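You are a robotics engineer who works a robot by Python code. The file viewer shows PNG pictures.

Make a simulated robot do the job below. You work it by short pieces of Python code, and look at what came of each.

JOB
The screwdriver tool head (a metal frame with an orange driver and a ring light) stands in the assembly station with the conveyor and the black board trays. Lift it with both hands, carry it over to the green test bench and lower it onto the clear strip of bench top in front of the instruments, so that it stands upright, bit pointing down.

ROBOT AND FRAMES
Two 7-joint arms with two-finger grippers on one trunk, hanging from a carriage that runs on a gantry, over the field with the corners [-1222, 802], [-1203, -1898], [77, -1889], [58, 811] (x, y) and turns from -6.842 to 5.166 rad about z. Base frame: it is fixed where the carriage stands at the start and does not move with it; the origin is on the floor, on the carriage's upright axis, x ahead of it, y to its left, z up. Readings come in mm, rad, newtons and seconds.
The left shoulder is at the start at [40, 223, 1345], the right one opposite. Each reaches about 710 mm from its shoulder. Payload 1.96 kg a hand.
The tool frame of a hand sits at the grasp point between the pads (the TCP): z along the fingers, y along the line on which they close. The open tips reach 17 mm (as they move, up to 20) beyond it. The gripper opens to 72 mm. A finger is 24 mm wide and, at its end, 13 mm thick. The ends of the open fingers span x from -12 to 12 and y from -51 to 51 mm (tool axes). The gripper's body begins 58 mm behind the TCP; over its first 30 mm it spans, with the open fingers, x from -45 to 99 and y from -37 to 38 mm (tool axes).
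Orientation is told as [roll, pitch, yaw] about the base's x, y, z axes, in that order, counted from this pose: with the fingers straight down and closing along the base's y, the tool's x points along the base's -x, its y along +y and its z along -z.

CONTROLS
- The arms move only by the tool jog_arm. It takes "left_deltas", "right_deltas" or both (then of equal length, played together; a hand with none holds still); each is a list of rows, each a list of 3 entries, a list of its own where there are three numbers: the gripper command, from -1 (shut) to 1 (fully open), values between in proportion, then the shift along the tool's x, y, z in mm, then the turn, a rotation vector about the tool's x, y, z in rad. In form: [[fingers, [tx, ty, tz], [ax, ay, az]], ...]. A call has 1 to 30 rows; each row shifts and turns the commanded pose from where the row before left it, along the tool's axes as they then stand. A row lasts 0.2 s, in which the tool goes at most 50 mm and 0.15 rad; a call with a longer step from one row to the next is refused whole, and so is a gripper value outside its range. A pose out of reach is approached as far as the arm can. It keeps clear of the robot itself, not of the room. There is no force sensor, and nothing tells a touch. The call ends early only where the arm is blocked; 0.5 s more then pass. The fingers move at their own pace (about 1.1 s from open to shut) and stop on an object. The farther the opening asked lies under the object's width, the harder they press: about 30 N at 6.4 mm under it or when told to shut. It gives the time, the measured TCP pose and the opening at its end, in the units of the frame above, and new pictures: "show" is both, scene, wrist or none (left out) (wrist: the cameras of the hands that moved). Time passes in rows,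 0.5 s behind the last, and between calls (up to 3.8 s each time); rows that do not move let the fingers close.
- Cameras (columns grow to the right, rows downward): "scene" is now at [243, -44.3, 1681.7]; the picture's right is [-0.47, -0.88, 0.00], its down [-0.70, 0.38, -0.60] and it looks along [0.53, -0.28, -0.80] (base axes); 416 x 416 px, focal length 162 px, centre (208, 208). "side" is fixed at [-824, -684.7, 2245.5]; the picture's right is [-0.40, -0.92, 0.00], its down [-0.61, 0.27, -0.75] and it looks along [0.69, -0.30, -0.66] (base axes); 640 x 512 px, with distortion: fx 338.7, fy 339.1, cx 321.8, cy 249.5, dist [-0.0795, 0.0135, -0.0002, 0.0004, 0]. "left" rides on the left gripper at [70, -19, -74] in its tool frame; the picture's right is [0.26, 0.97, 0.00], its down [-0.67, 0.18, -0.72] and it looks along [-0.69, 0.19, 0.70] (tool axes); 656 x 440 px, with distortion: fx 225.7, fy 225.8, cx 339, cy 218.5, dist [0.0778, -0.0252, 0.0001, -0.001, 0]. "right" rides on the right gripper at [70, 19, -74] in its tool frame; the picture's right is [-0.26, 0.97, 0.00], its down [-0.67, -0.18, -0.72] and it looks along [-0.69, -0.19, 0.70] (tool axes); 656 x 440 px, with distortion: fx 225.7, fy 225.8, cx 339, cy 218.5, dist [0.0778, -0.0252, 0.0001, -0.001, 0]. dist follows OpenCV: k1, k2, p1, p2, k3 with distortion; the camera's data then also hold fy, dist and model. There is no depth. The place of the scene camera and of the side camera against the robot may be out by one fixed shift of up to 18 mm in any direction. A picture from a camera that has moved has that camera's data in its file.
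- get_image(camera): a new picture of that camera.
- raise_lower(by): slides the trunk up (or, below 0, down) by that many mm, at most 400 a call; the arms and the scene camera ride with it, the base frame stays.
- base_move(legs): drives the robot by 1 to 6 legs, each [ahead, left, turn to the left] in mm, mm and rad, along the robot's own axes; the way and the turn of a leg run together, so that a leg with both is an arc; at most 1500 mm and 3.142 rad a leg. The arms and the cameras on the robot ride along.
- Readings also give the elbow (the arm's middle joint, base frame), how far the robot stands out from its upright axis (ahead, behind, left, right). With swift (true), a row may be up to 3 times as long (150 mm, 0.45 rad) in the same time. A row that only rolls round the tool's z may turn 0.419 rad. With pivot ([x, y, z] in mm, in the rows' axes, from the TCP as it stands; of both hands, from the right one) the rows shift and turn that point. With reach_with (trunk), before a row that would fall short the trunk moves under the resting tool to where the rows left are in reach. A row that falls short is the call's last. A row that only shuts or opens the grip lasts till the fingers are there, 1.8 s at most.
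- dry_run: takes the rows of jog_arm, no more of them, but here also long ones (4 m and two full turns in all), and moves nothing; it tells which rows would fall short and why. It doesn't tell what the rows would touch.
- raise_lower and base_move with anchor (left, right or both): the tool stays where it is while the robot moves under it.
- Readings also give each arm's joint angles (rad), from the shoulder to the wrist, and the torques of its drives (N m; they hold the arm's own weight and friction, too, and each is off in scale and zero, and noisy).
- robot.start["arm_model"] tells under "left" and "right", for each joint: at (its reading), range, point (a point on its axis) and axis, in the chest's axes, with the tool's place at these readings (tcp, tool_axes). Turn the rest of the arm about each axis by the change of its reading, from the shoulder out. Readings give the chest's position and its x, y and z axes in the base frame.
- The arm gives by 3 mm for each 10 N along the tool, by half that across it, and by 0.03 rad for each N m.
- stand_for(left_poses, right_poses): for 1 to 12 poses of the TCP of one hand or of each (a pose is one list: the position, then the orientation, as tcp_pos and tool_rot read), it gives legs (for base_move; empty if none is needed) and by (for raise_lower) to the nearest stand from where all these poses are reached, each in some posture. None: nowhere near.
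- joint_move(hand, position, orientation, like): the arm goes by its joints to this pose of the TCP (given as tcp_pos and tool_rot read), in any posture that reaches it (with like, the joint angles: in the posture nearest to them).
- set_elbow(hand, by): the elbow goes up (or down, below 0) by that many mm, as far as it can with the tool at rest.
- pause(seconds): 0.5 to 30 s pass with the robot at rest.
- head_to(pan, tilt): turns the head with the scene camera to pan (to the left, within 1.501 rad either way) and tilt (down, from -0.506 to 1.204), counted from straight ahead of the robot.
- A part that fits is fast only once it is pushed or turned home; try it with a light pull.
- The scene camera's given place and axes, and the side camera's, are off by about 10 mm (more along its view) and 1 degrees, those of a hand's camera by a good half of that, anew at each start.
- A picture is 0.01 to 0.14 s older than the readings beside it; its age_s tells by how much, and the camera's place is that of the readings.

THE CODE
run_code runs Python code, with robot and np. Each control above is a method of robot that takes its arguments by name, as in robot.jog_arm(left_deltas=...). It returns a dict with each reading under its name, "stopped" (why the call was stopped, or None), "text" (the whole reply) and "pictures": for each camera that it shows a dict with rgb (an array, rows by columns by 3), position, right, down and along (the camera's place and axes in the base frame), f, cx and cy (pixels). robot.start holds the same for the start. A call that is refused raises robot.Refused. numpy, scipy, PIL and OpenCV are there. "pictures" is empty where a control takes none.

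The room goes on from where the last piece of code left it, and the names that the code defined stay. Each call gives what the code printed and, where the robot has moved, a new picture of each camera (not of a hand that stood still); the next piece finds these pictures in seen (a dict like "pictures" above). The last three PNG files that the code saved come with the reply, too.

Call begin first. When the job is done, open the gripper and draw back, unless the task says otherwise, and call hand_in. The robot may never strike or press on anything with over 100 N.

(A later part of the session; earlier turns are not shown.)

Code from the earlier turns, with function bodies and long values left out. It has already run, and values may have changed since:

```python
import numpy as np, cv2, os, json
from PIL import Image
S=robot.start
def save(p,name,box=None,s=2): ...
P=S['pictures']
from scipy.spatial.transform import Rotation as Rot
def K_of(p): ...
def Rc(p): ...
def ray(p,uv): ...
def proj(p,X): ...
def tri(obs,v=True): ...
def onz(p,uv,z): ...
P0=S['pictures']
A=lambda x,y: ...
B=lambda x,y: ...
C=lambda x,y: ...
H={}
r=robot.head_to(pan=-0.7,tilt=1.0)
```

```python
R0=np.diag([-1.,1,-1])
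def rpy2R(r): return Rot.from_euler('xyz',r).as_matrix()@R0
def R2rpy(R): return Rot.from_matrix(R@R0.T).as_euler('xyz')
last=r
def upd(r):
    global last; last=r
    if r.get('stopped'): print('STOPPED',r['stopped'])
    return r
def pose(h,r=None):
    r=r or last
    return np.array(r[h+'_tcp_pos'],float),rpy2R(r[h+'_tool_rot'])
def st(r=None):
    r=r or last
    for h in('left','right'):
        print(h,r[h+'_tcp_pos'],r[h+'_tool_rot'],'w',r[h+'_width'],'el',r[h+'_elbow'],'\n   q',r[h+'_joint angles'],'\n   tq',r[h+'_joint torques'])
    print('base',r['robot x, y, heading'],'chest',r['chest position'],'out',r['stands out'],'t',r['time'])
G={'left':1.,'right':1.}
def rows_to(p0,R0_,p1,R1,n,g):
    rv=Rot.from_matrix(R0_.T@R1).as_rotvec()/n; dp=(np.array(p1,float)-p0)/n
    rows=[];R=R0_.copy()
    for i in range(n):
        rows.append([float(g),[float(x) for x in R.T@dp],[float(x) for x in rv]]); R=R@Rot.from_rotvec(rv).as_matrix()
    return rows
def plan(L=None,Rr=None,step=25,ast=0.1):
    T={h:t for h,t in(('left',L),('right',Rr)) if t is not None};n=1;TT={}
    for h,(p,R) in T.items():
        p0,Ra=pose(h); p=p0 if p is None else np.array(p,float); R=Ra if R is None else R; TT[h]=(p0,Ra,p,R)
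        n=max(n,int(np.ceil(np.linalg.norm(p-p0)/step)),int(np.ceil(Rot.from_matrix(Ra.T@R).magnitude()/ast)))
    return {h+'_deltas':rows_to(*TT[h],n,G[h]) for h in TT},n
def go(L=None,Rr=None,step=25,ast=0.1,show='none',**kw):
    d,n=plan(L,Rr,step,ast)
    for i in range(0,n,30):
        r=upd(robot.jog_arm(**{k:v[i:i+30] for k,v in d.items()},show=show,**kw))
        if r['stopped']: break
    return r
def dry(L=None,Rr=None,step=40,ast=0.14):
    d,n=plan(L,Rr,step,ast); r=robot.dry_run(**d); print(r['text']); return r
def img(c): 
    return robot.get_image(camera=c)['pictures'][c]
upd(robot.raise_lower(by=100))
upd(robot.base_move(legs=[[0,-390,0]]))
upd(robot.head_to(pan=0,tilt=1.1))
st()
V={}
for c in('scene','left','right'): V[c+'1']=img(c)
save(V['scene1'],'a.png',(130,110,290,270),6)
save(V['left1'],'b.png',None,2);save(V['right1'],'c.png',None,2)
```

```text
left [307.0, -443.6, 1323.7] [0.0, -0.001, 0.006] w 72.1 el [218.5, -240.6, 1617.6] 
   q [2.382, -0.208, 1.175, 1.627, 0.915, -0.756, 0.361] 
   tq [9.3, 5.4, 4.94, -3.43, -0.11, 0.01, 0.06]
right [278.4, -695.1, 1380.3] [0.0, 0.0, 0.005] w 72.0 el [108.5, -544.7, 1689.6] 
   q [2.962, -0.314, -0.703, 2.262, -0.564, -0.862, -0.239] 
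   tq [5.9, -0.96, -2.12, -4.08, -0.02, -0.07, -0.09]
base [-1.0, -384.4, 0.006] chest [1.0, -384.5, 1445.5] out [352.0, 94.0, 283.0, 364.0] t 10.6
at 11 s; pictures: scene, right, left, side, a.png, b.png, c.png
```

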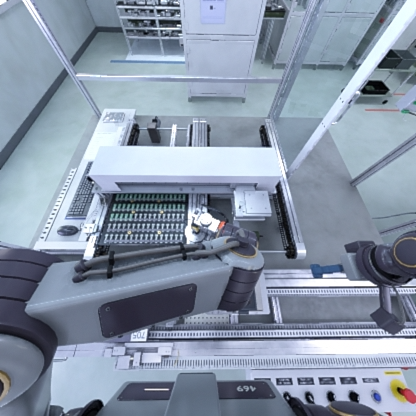

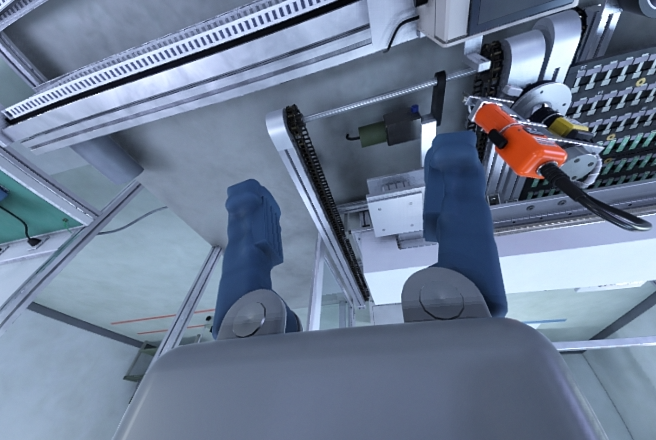

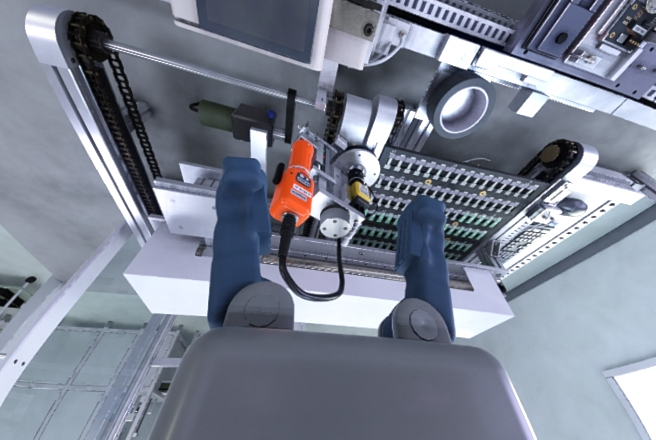

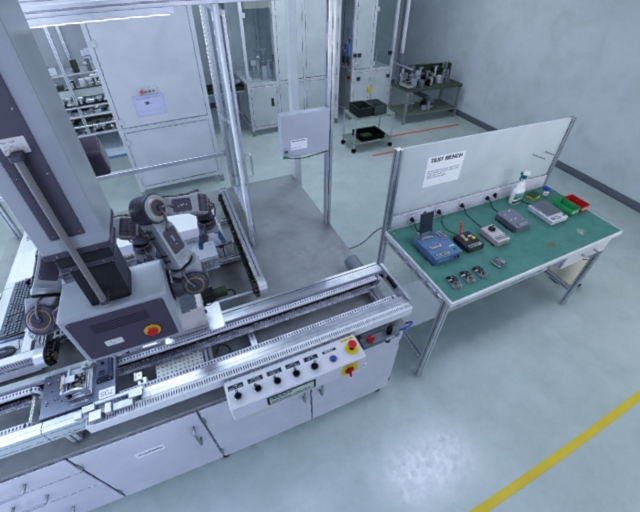

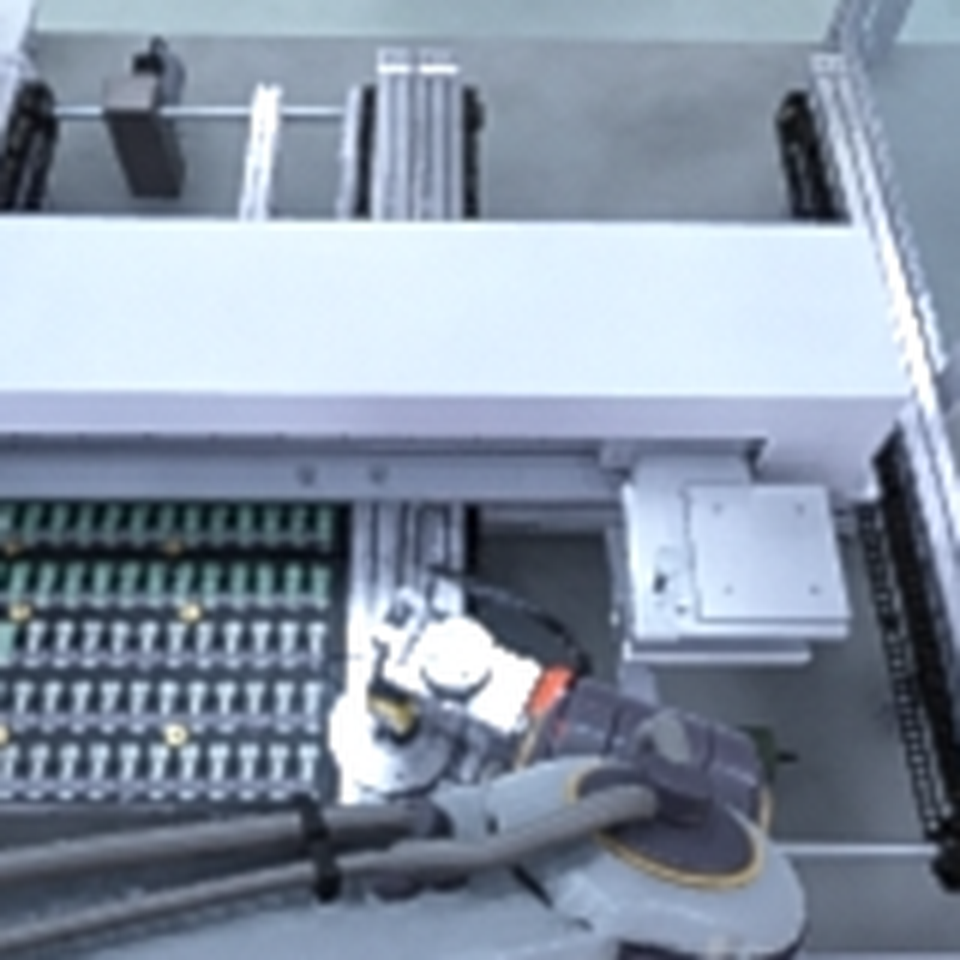

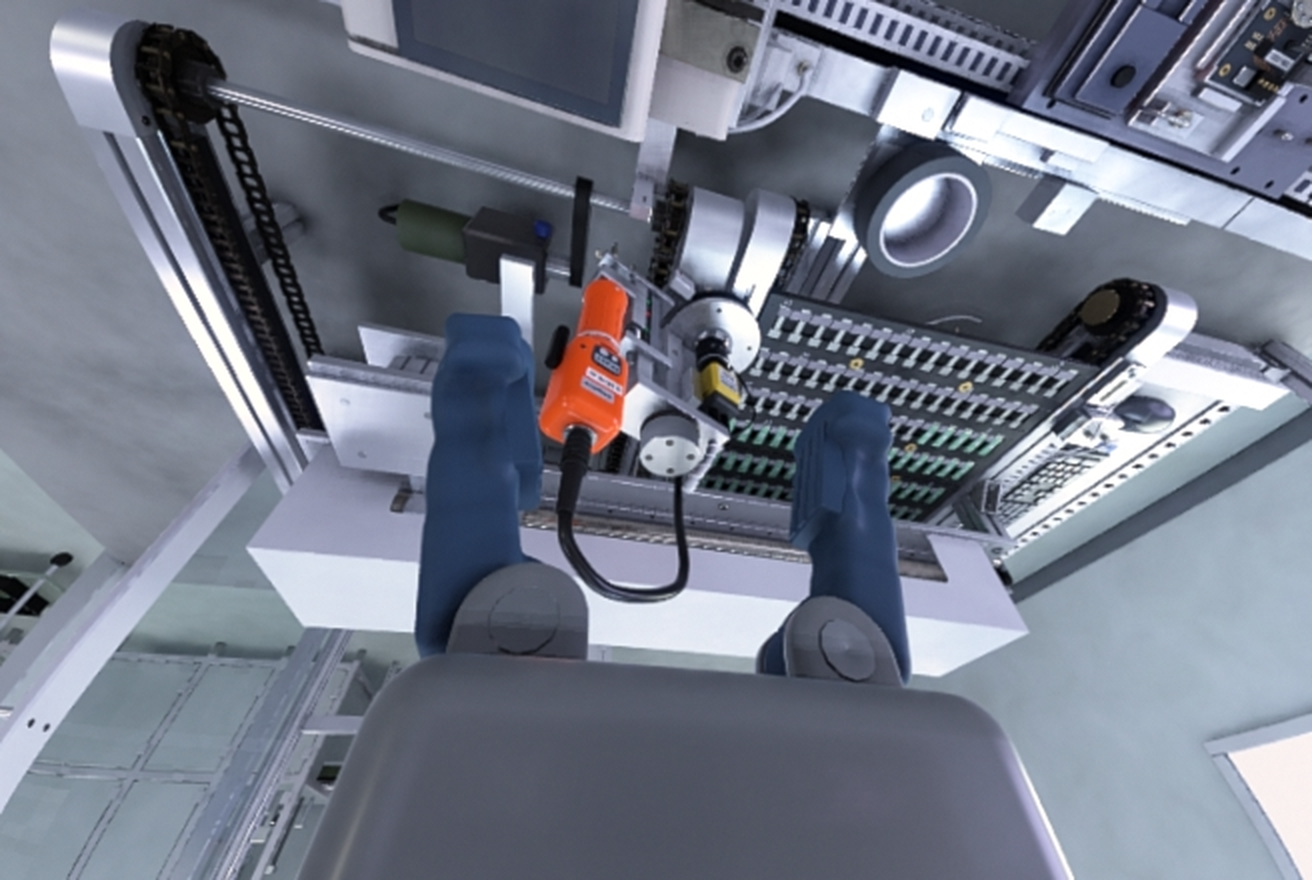

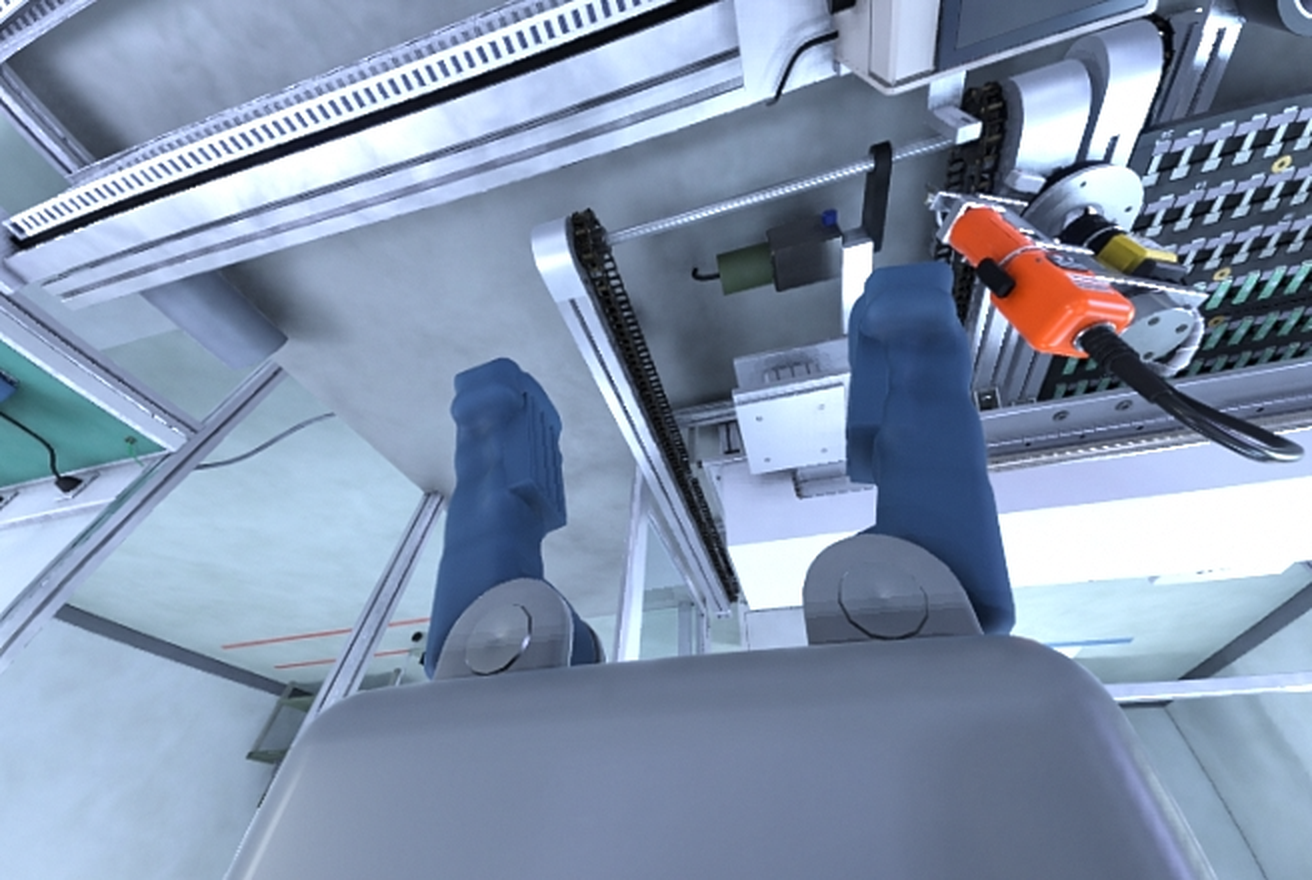

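```python
h2=lambda x,y:(x/2,y/2)
print('flange');tri([(V['left1'],h2(670,457)),(P0['right'],B(505,785)),(V['right1'],h2(1163,334))])
print('driver top');tri([(V['left1'],h2(580,437)),(V['right1'],h2(1090,340))])
print('cable top');tri([(V['left1'],h2(640,597)),(V['right1'],h2(1290,455))])
print('feeder corner');tri([(V['left1'],h2(352,48)),(V['right1'],h2(890,88))])
print('feeder corner2');tri([(V['left1'],h2(640,138)),(V['right1'],h2(1155,8))])
print('beam corner top front -y');tri([(V['left1'],h2(248,547)),(V['right1'],h2(730,545)),(P0['side'],C(690,115))])
print('plate');tri([(V['left1'],h2(345,402)),(V['right1'],h2(759,419))])
print('plate');tri([(V['left1'],h2(362,454)),(V['right1'],h2(767,460))])
print('blue');tri([(V['left1'],h2(541,229)),(V['right1'],h2(829,218)),(P0['right'],B(291,415))])
save(V['left1'],'a.png',(250,100,400,320),5)
save(V['right1'],'b.png',(440,60,656,250),5)
```

```text
flange
[ 486.3 -391.2 1158.4] [array([ 5.7, -2.9]), array([-1.4,  5.4]), array([-5.8,  0.2])]
driver top
[ 439.9 -468.1 1204.4] [array([ 0.1, -1.3]), array([0.4, 1.2])]
cable top
[ 461.2 -421.4 1291.5] [array([0. , 0.6]), array([-0.5, -0.5])]
feeder corner
[ 290.7 -580.7 1151.7] [array([ -1. , -11.6]), array([-0. ,  8.3])]
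feeder corner2
[ 288.9 -464.6 1155.8] [array([ 1.3, -6.9]), array([-1.3,  6.8])]
beam corner top front -y
[ 725.6 -750.5 1152.6] [array([ 1.6, -2. ]), array([-2.3,  3. ]), array([-1. ,  0.8])]
plate
[ 581.5 -677.5 1078.2] [array([ 0.1, -2.2]), array([0.5, 1.6])]
plate
[ 653.9 -677.3 1078.8] [array([ 0.1, -1.6]), array([0.4, 1.2])]
blue
[ 481.5 -551.1  837.5] [array([ 4.6, -2.7]), array([-1.8,  1.7]), array([-1.3,  2.7])]
at 11 s; pictures: a.png, b.png
```

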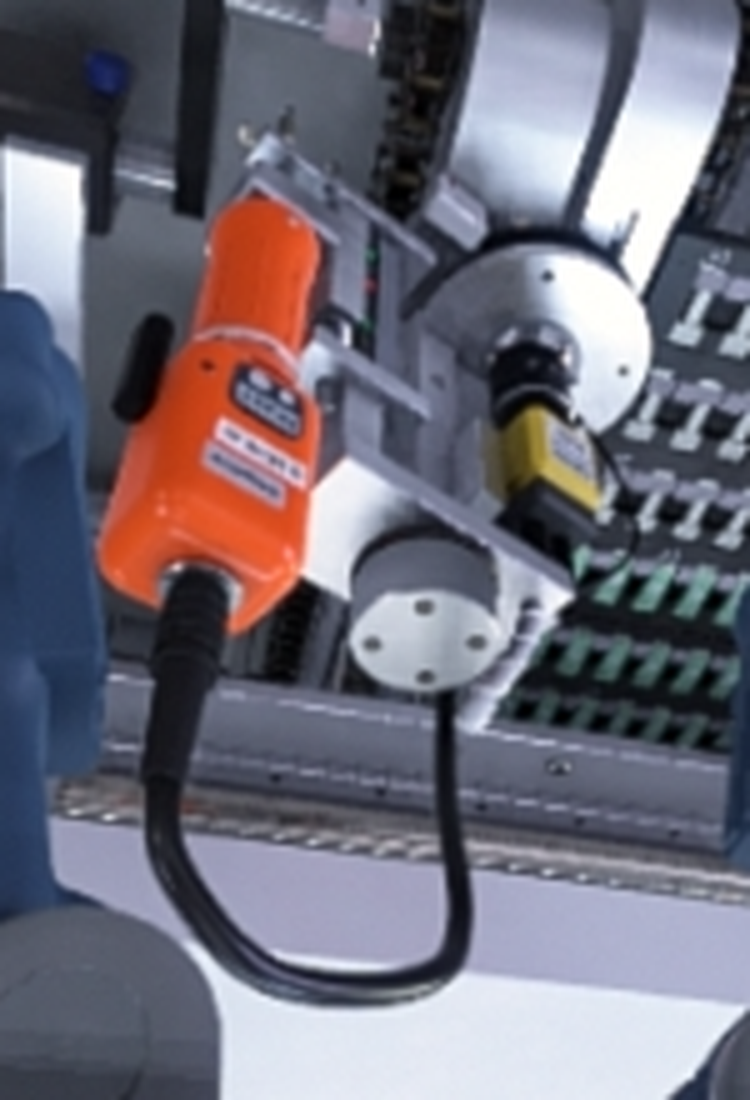

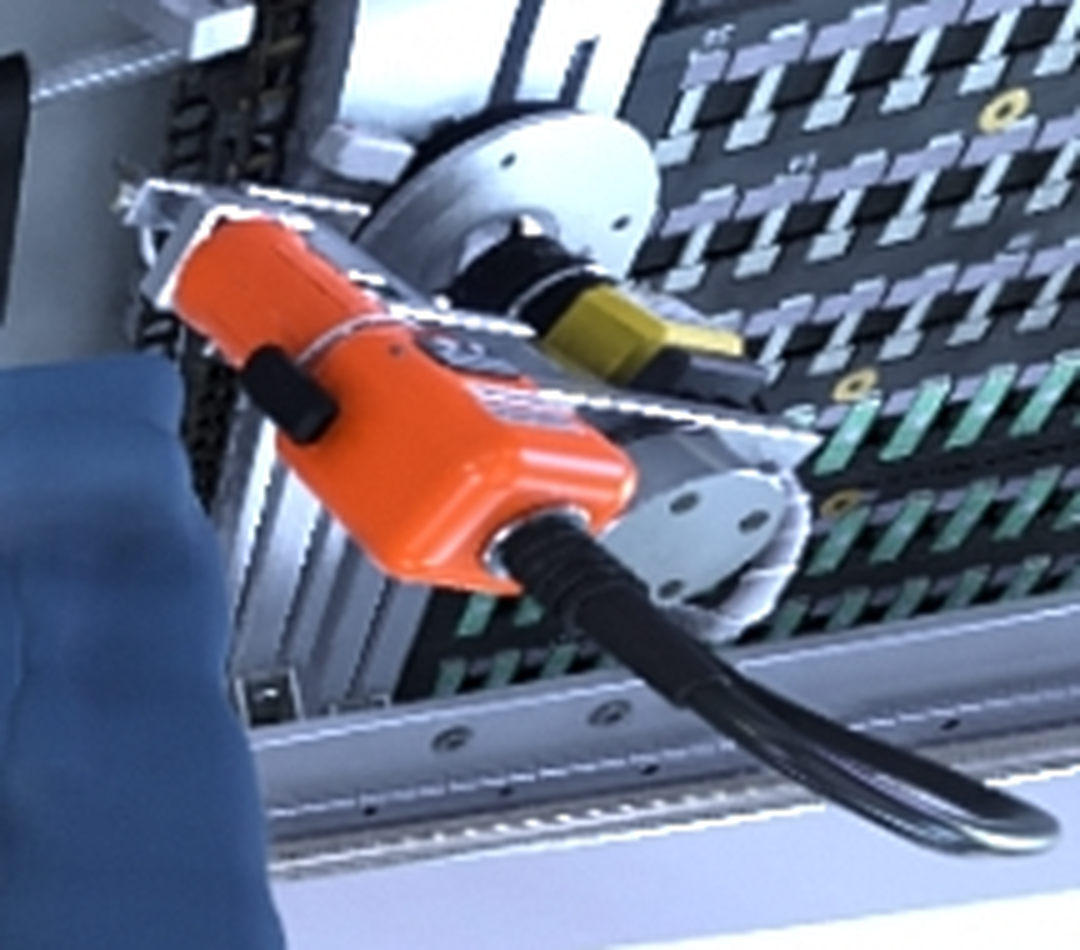

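```python
def onx(p,uv,x):
    o,d=ray(p,uv); return o+d*(x-o[0])/d[0]
sd=seen['side']
print('trunk back bottom',onx(sd,(88,360),-94),onx(sd,(181,335),-94),'top',onx(sd,(57,322),-94),onx(sd,(160,288),-94))
def Ryaw(y,pitch=0,roll=0): return rpy2R([roll,pitch,y])
d2r=np.pi/180
for ps in (0,-30,-60,-90,-120):
    p=np.array([480,-400,0])-190*np.array([np.cos(ps*d2r),np.sin(ps*d2r),0]);p[2]=1320
    print(ps,p);dry(L=(p,Ryaw(ps*d2r)))
for ps in (30,60,90,120):
    p=np.array([470,-440,0])-190*np.array([np.cos(ps*d2r),np.sin(ps*d2r),0]);p[2]=1320
    print(ps,p);dry(Rr=(p,Ryaw(ps*d2r)))
```

```text
trunk back bottom [ -94.  -256.1 1375.1] [ -94.  -523.2 1354.9] top [ -94.  -259.3 1556.8] [ -94. -527. 1572.]
0 [ 290. -400. 1320.]
every row is in reach
-30 [ 315.5 -305.  1320. ]
every row is in reach
-60 [ 385.  -235.5 1320. ]
every row is in reach
-90 [ 480. -210. 1320.]
every row is in reach
-120 [ 575.  -235.5 1320. ]
left hand would fall short: row 16 (row 16: the arm is stretched; short by 9.0 mm and 0.052 rad; no clear posture reaches the last pose from here; it does with the tool turned by [0.14, -0.506, 0.0] rad about the base axes; with reach_with the robot looks for a place from which the rows are in reach)
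30 [ 305.5 -535.  1320. ]
right hand would fall short: row 1, 2, 3, 4 (row 1: the arm would meet the robot's body; short by 33.0 mm and 0.105 rad; another posture of the arm reaches the last pose; with reach_with the robot looks for a place from which the rows are in reach)
60 [ 375.  -604.5 1320. ]
every row is in reach
90 [ 470. -630. 1320.]
every row is in reach
120 [ 565.  -604.5 1320. ]
every row is in reach
at 11 s; pictures: scene, side
```

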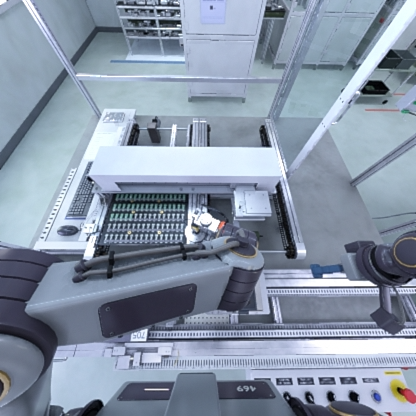

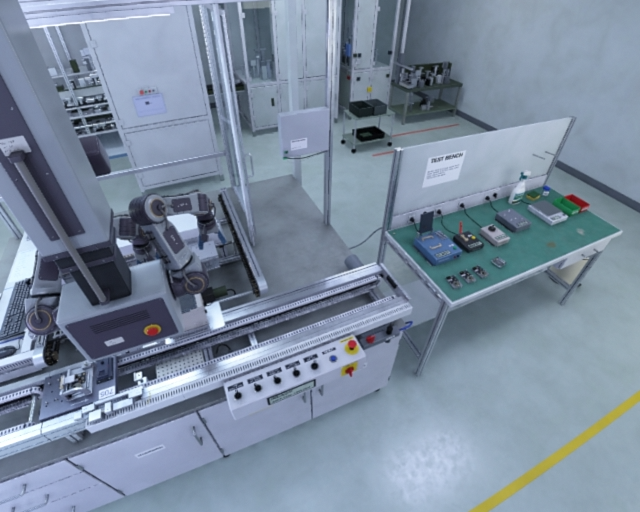

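```python
VW=[]
def snap(c,tag=''):
    r=robot.get_image(camera=c);p=dict(r['pictures'][c]);p['cam']=c;p['tag']=tag
    if c in('left','right'):
        p['tcp'],p['R']=pose(c)
    VW.append(p);return p
snap('left');snap('right')
for ps,pr in ((-30,None),(-60,60),(-90,90),(-110,120)):
    p=np.array([480,-400,0])-190*np.array([np.cos(ps*d2r),np.sin(ps*d2r),0]);p[2]=1320
    Rr=None
    if pr:
        q=np.array([470,-440,0])-200*np.array([np.cos(pr*d2r),np.sin(pr*d2r),0]);q[2]=1320
        Rr=(q,Ryaw(pr*d2r))
    go(L=(p,Ryaw(ps*d2r)),Rr=Rr)
    robot.pause(seconds=0.5)
    snap('left')
    if pr: snap('right')
st()
def grid(ps,name,box=None,s=1,cols=2,flip=True):
    ims=[]
    for p in ps:
        im=Image.fromarray(p['rgb'])
        if box: im=im.crop(box)
        im=im.resize((int(im.width*s),int(im.height*s)),Image.LANCZOS);ims.append(im)
    w,h=ims[0].size;rows=(len(ims)+cols-1)//cols
    O=Image.new('RGB',(w*cols,h*rows))
    for i,im in enumerate(ims):O.paste(im,((i%cols)*w,(i//cols)*h))
    O.save(name)
grid([p for p in VW if p['cam']=='left'][1:],'a.png',(200,60,460,330),2.5)
grid([p for p in VW if p['cam']=='right'][1:],'b.png',(200,60,460,330),2.5)
```

```text
left [543.2, -220.8, 1319.1] [-0.002, 0.003, -1.924] w 72.1 el [280.2, -194.7, 1548.2] 
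   q [2.08, -0.108, 0.157, 0.81, 0.29, -1.26, -2.033] 
   tq [15.51, 0.02, 1.43, -5.49, -0.17, -0.01, 0.12]
right [569.2, -611.9, 1321.0] [-0.004, 0.003, 2.102] w 72.0 el [300.1, -622.0, 1495.2] 
   q [1.866, 0.058, -0.07, 0.396, -0.442, -1.454, -1.733] 
   tq [15.68, -0.9, 0.6, -5.22, 0.08, -0.11, -0.12]
base [-1.0, -384.4, 0.006] chest [1.0, -384.5, 1446.0] out [618.0, 94.0, 279.0, 328.0] t 20.4
at 21 s; pictures: scene, right, left, side, a.png, b.png
```

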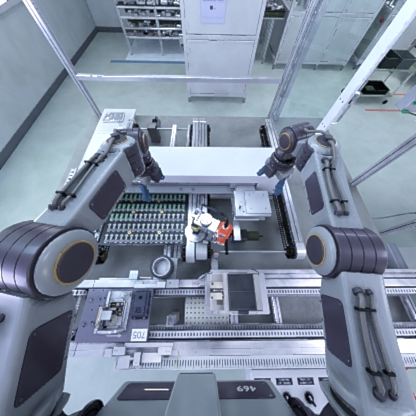

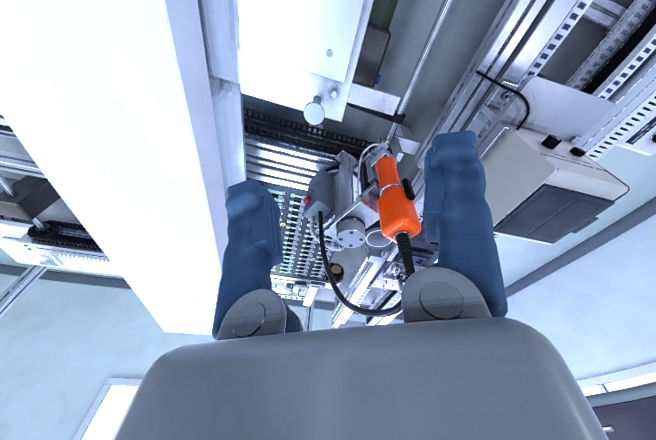

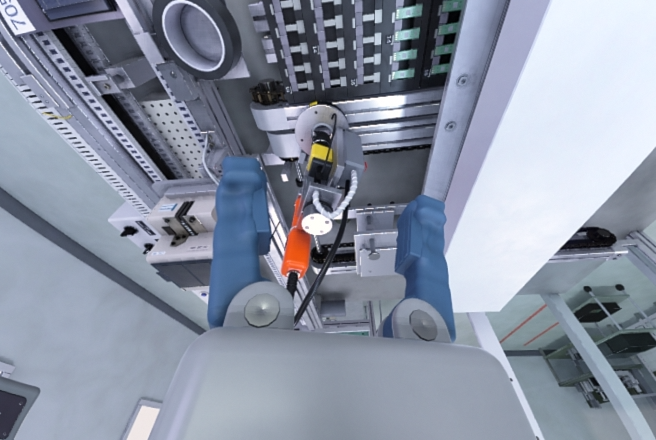

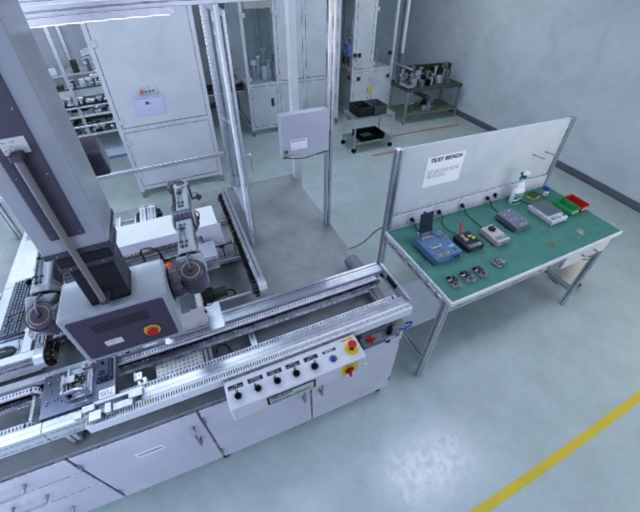

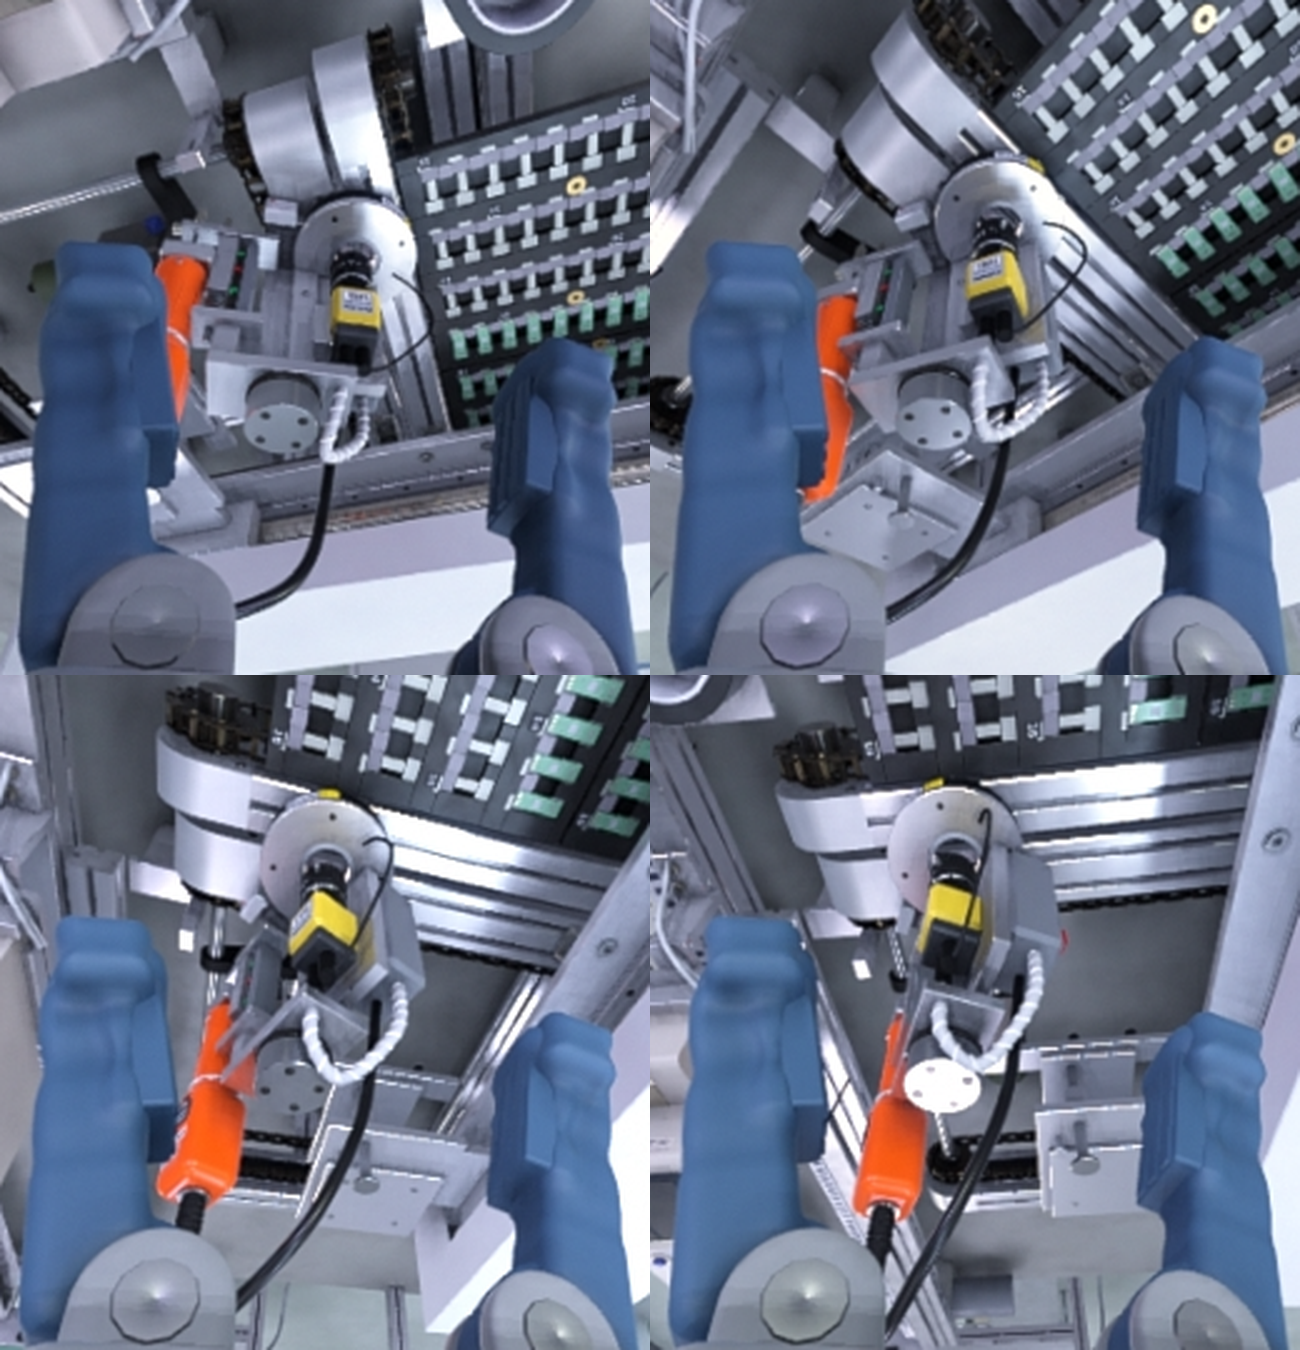

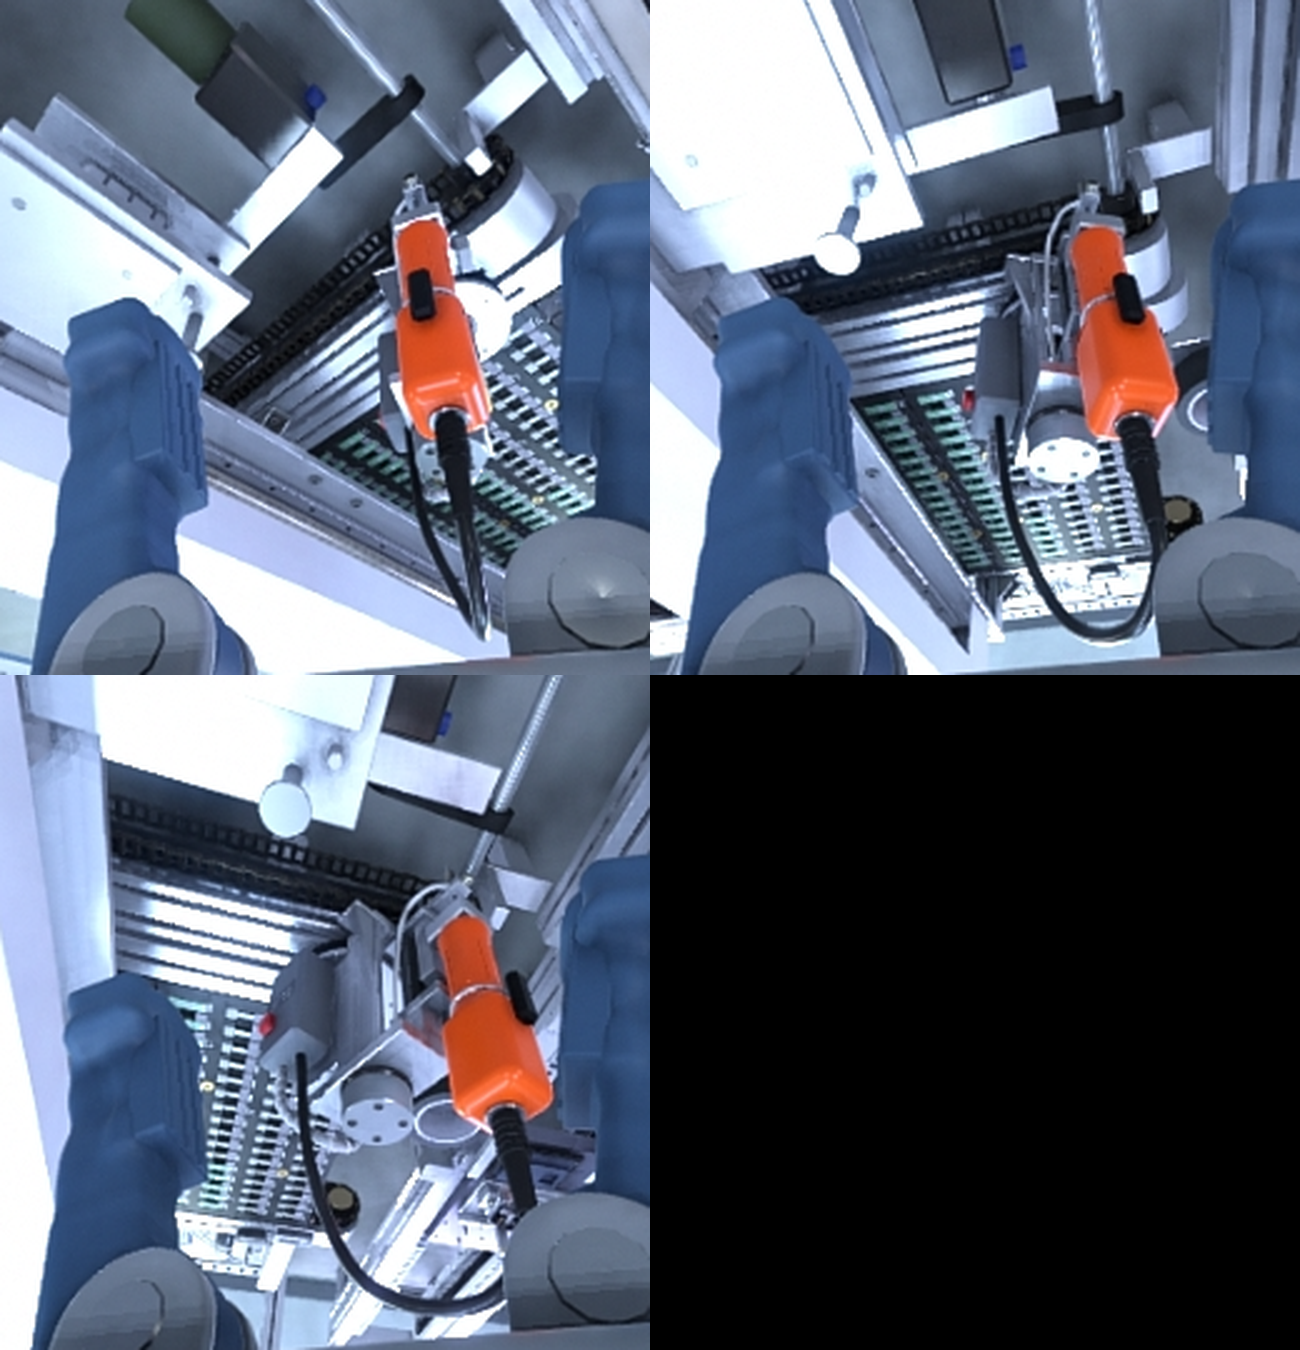

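```python
def Rlook(yaw,tilt):
    # tilt>0: fingers lean forward along yaw direction
    return Rot.from_euler('z',yaw).as_matrix()@Rot.from_euler('y',-tilt).as_matrix()@R0
seq=[(((500,-200,1300),-100,15),((520,-640,1300),105,15)),
     (((470,-190,1260),-90,25),((480,-660,1290),90,25)),
     (((430,-190,1230),-75,10),((430,-660,1270),75,10)),
     (((400,-210,1280),-65,-15),((400,-640,1320),65,-15)),
     (((380,-230,1250),-50,20),((380,-640,1300),50,20))]
for l,r_ in seq:
    L=(l[0],Rlook(l[1]*d2r,l[2]*d2r));Rr=(r_[0],Rlook(r_[1]*d2r,r_[2]*d2r))
    t=dry(L=L,Rr=Rr)['text']
    if 'every row' not in t: continue
    go(L=L,Rr=Rr);upd(robot.pause(seconds=0.5));snap('left');snap('right')
st()
grid([p for p in VW if p['cam']=='left'][5:],'a.png',None,1)
grid([p for p in VW if p['cam']=='right'][4:],'b.png',None,1)
```

```text
every row is in reach
every row is in reach
every row is in reach
every row is in reach
every row is in reach
left [380.7, -229.8, 1249.1] [0.001, -0.346, -0.87] w 72.1 el [216.7, -30.3, 1586.6] 
   q [2.351, 0.588, 0.637, 2.124, 0.581, -0.157, -1.025] 
   tq [10.56, -1.88, 5.91, -2.16, -0.65, 0.14, 0.06]
right [380.5, -641.0, 1298.8] [0.001, -0.355, 0.87] w 72.0 el [172.1, -654.9, 1670.3] 
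   q [2.726, 0.154, -0.311, 2.11, -0.36, -0.438, -1.035] 
   tq [8.7, -3.41, 0.47, -3.3, -0.58, 0.05, -0.06]
base [-1.0, -384.4, 0.006] chest [1.0, -384.5, 1445.4] out [430.0, 94.0, 425.0, 363.0] t 31.0
at 31 s; pictures: scene, right, left, side, a.png, b.png
```

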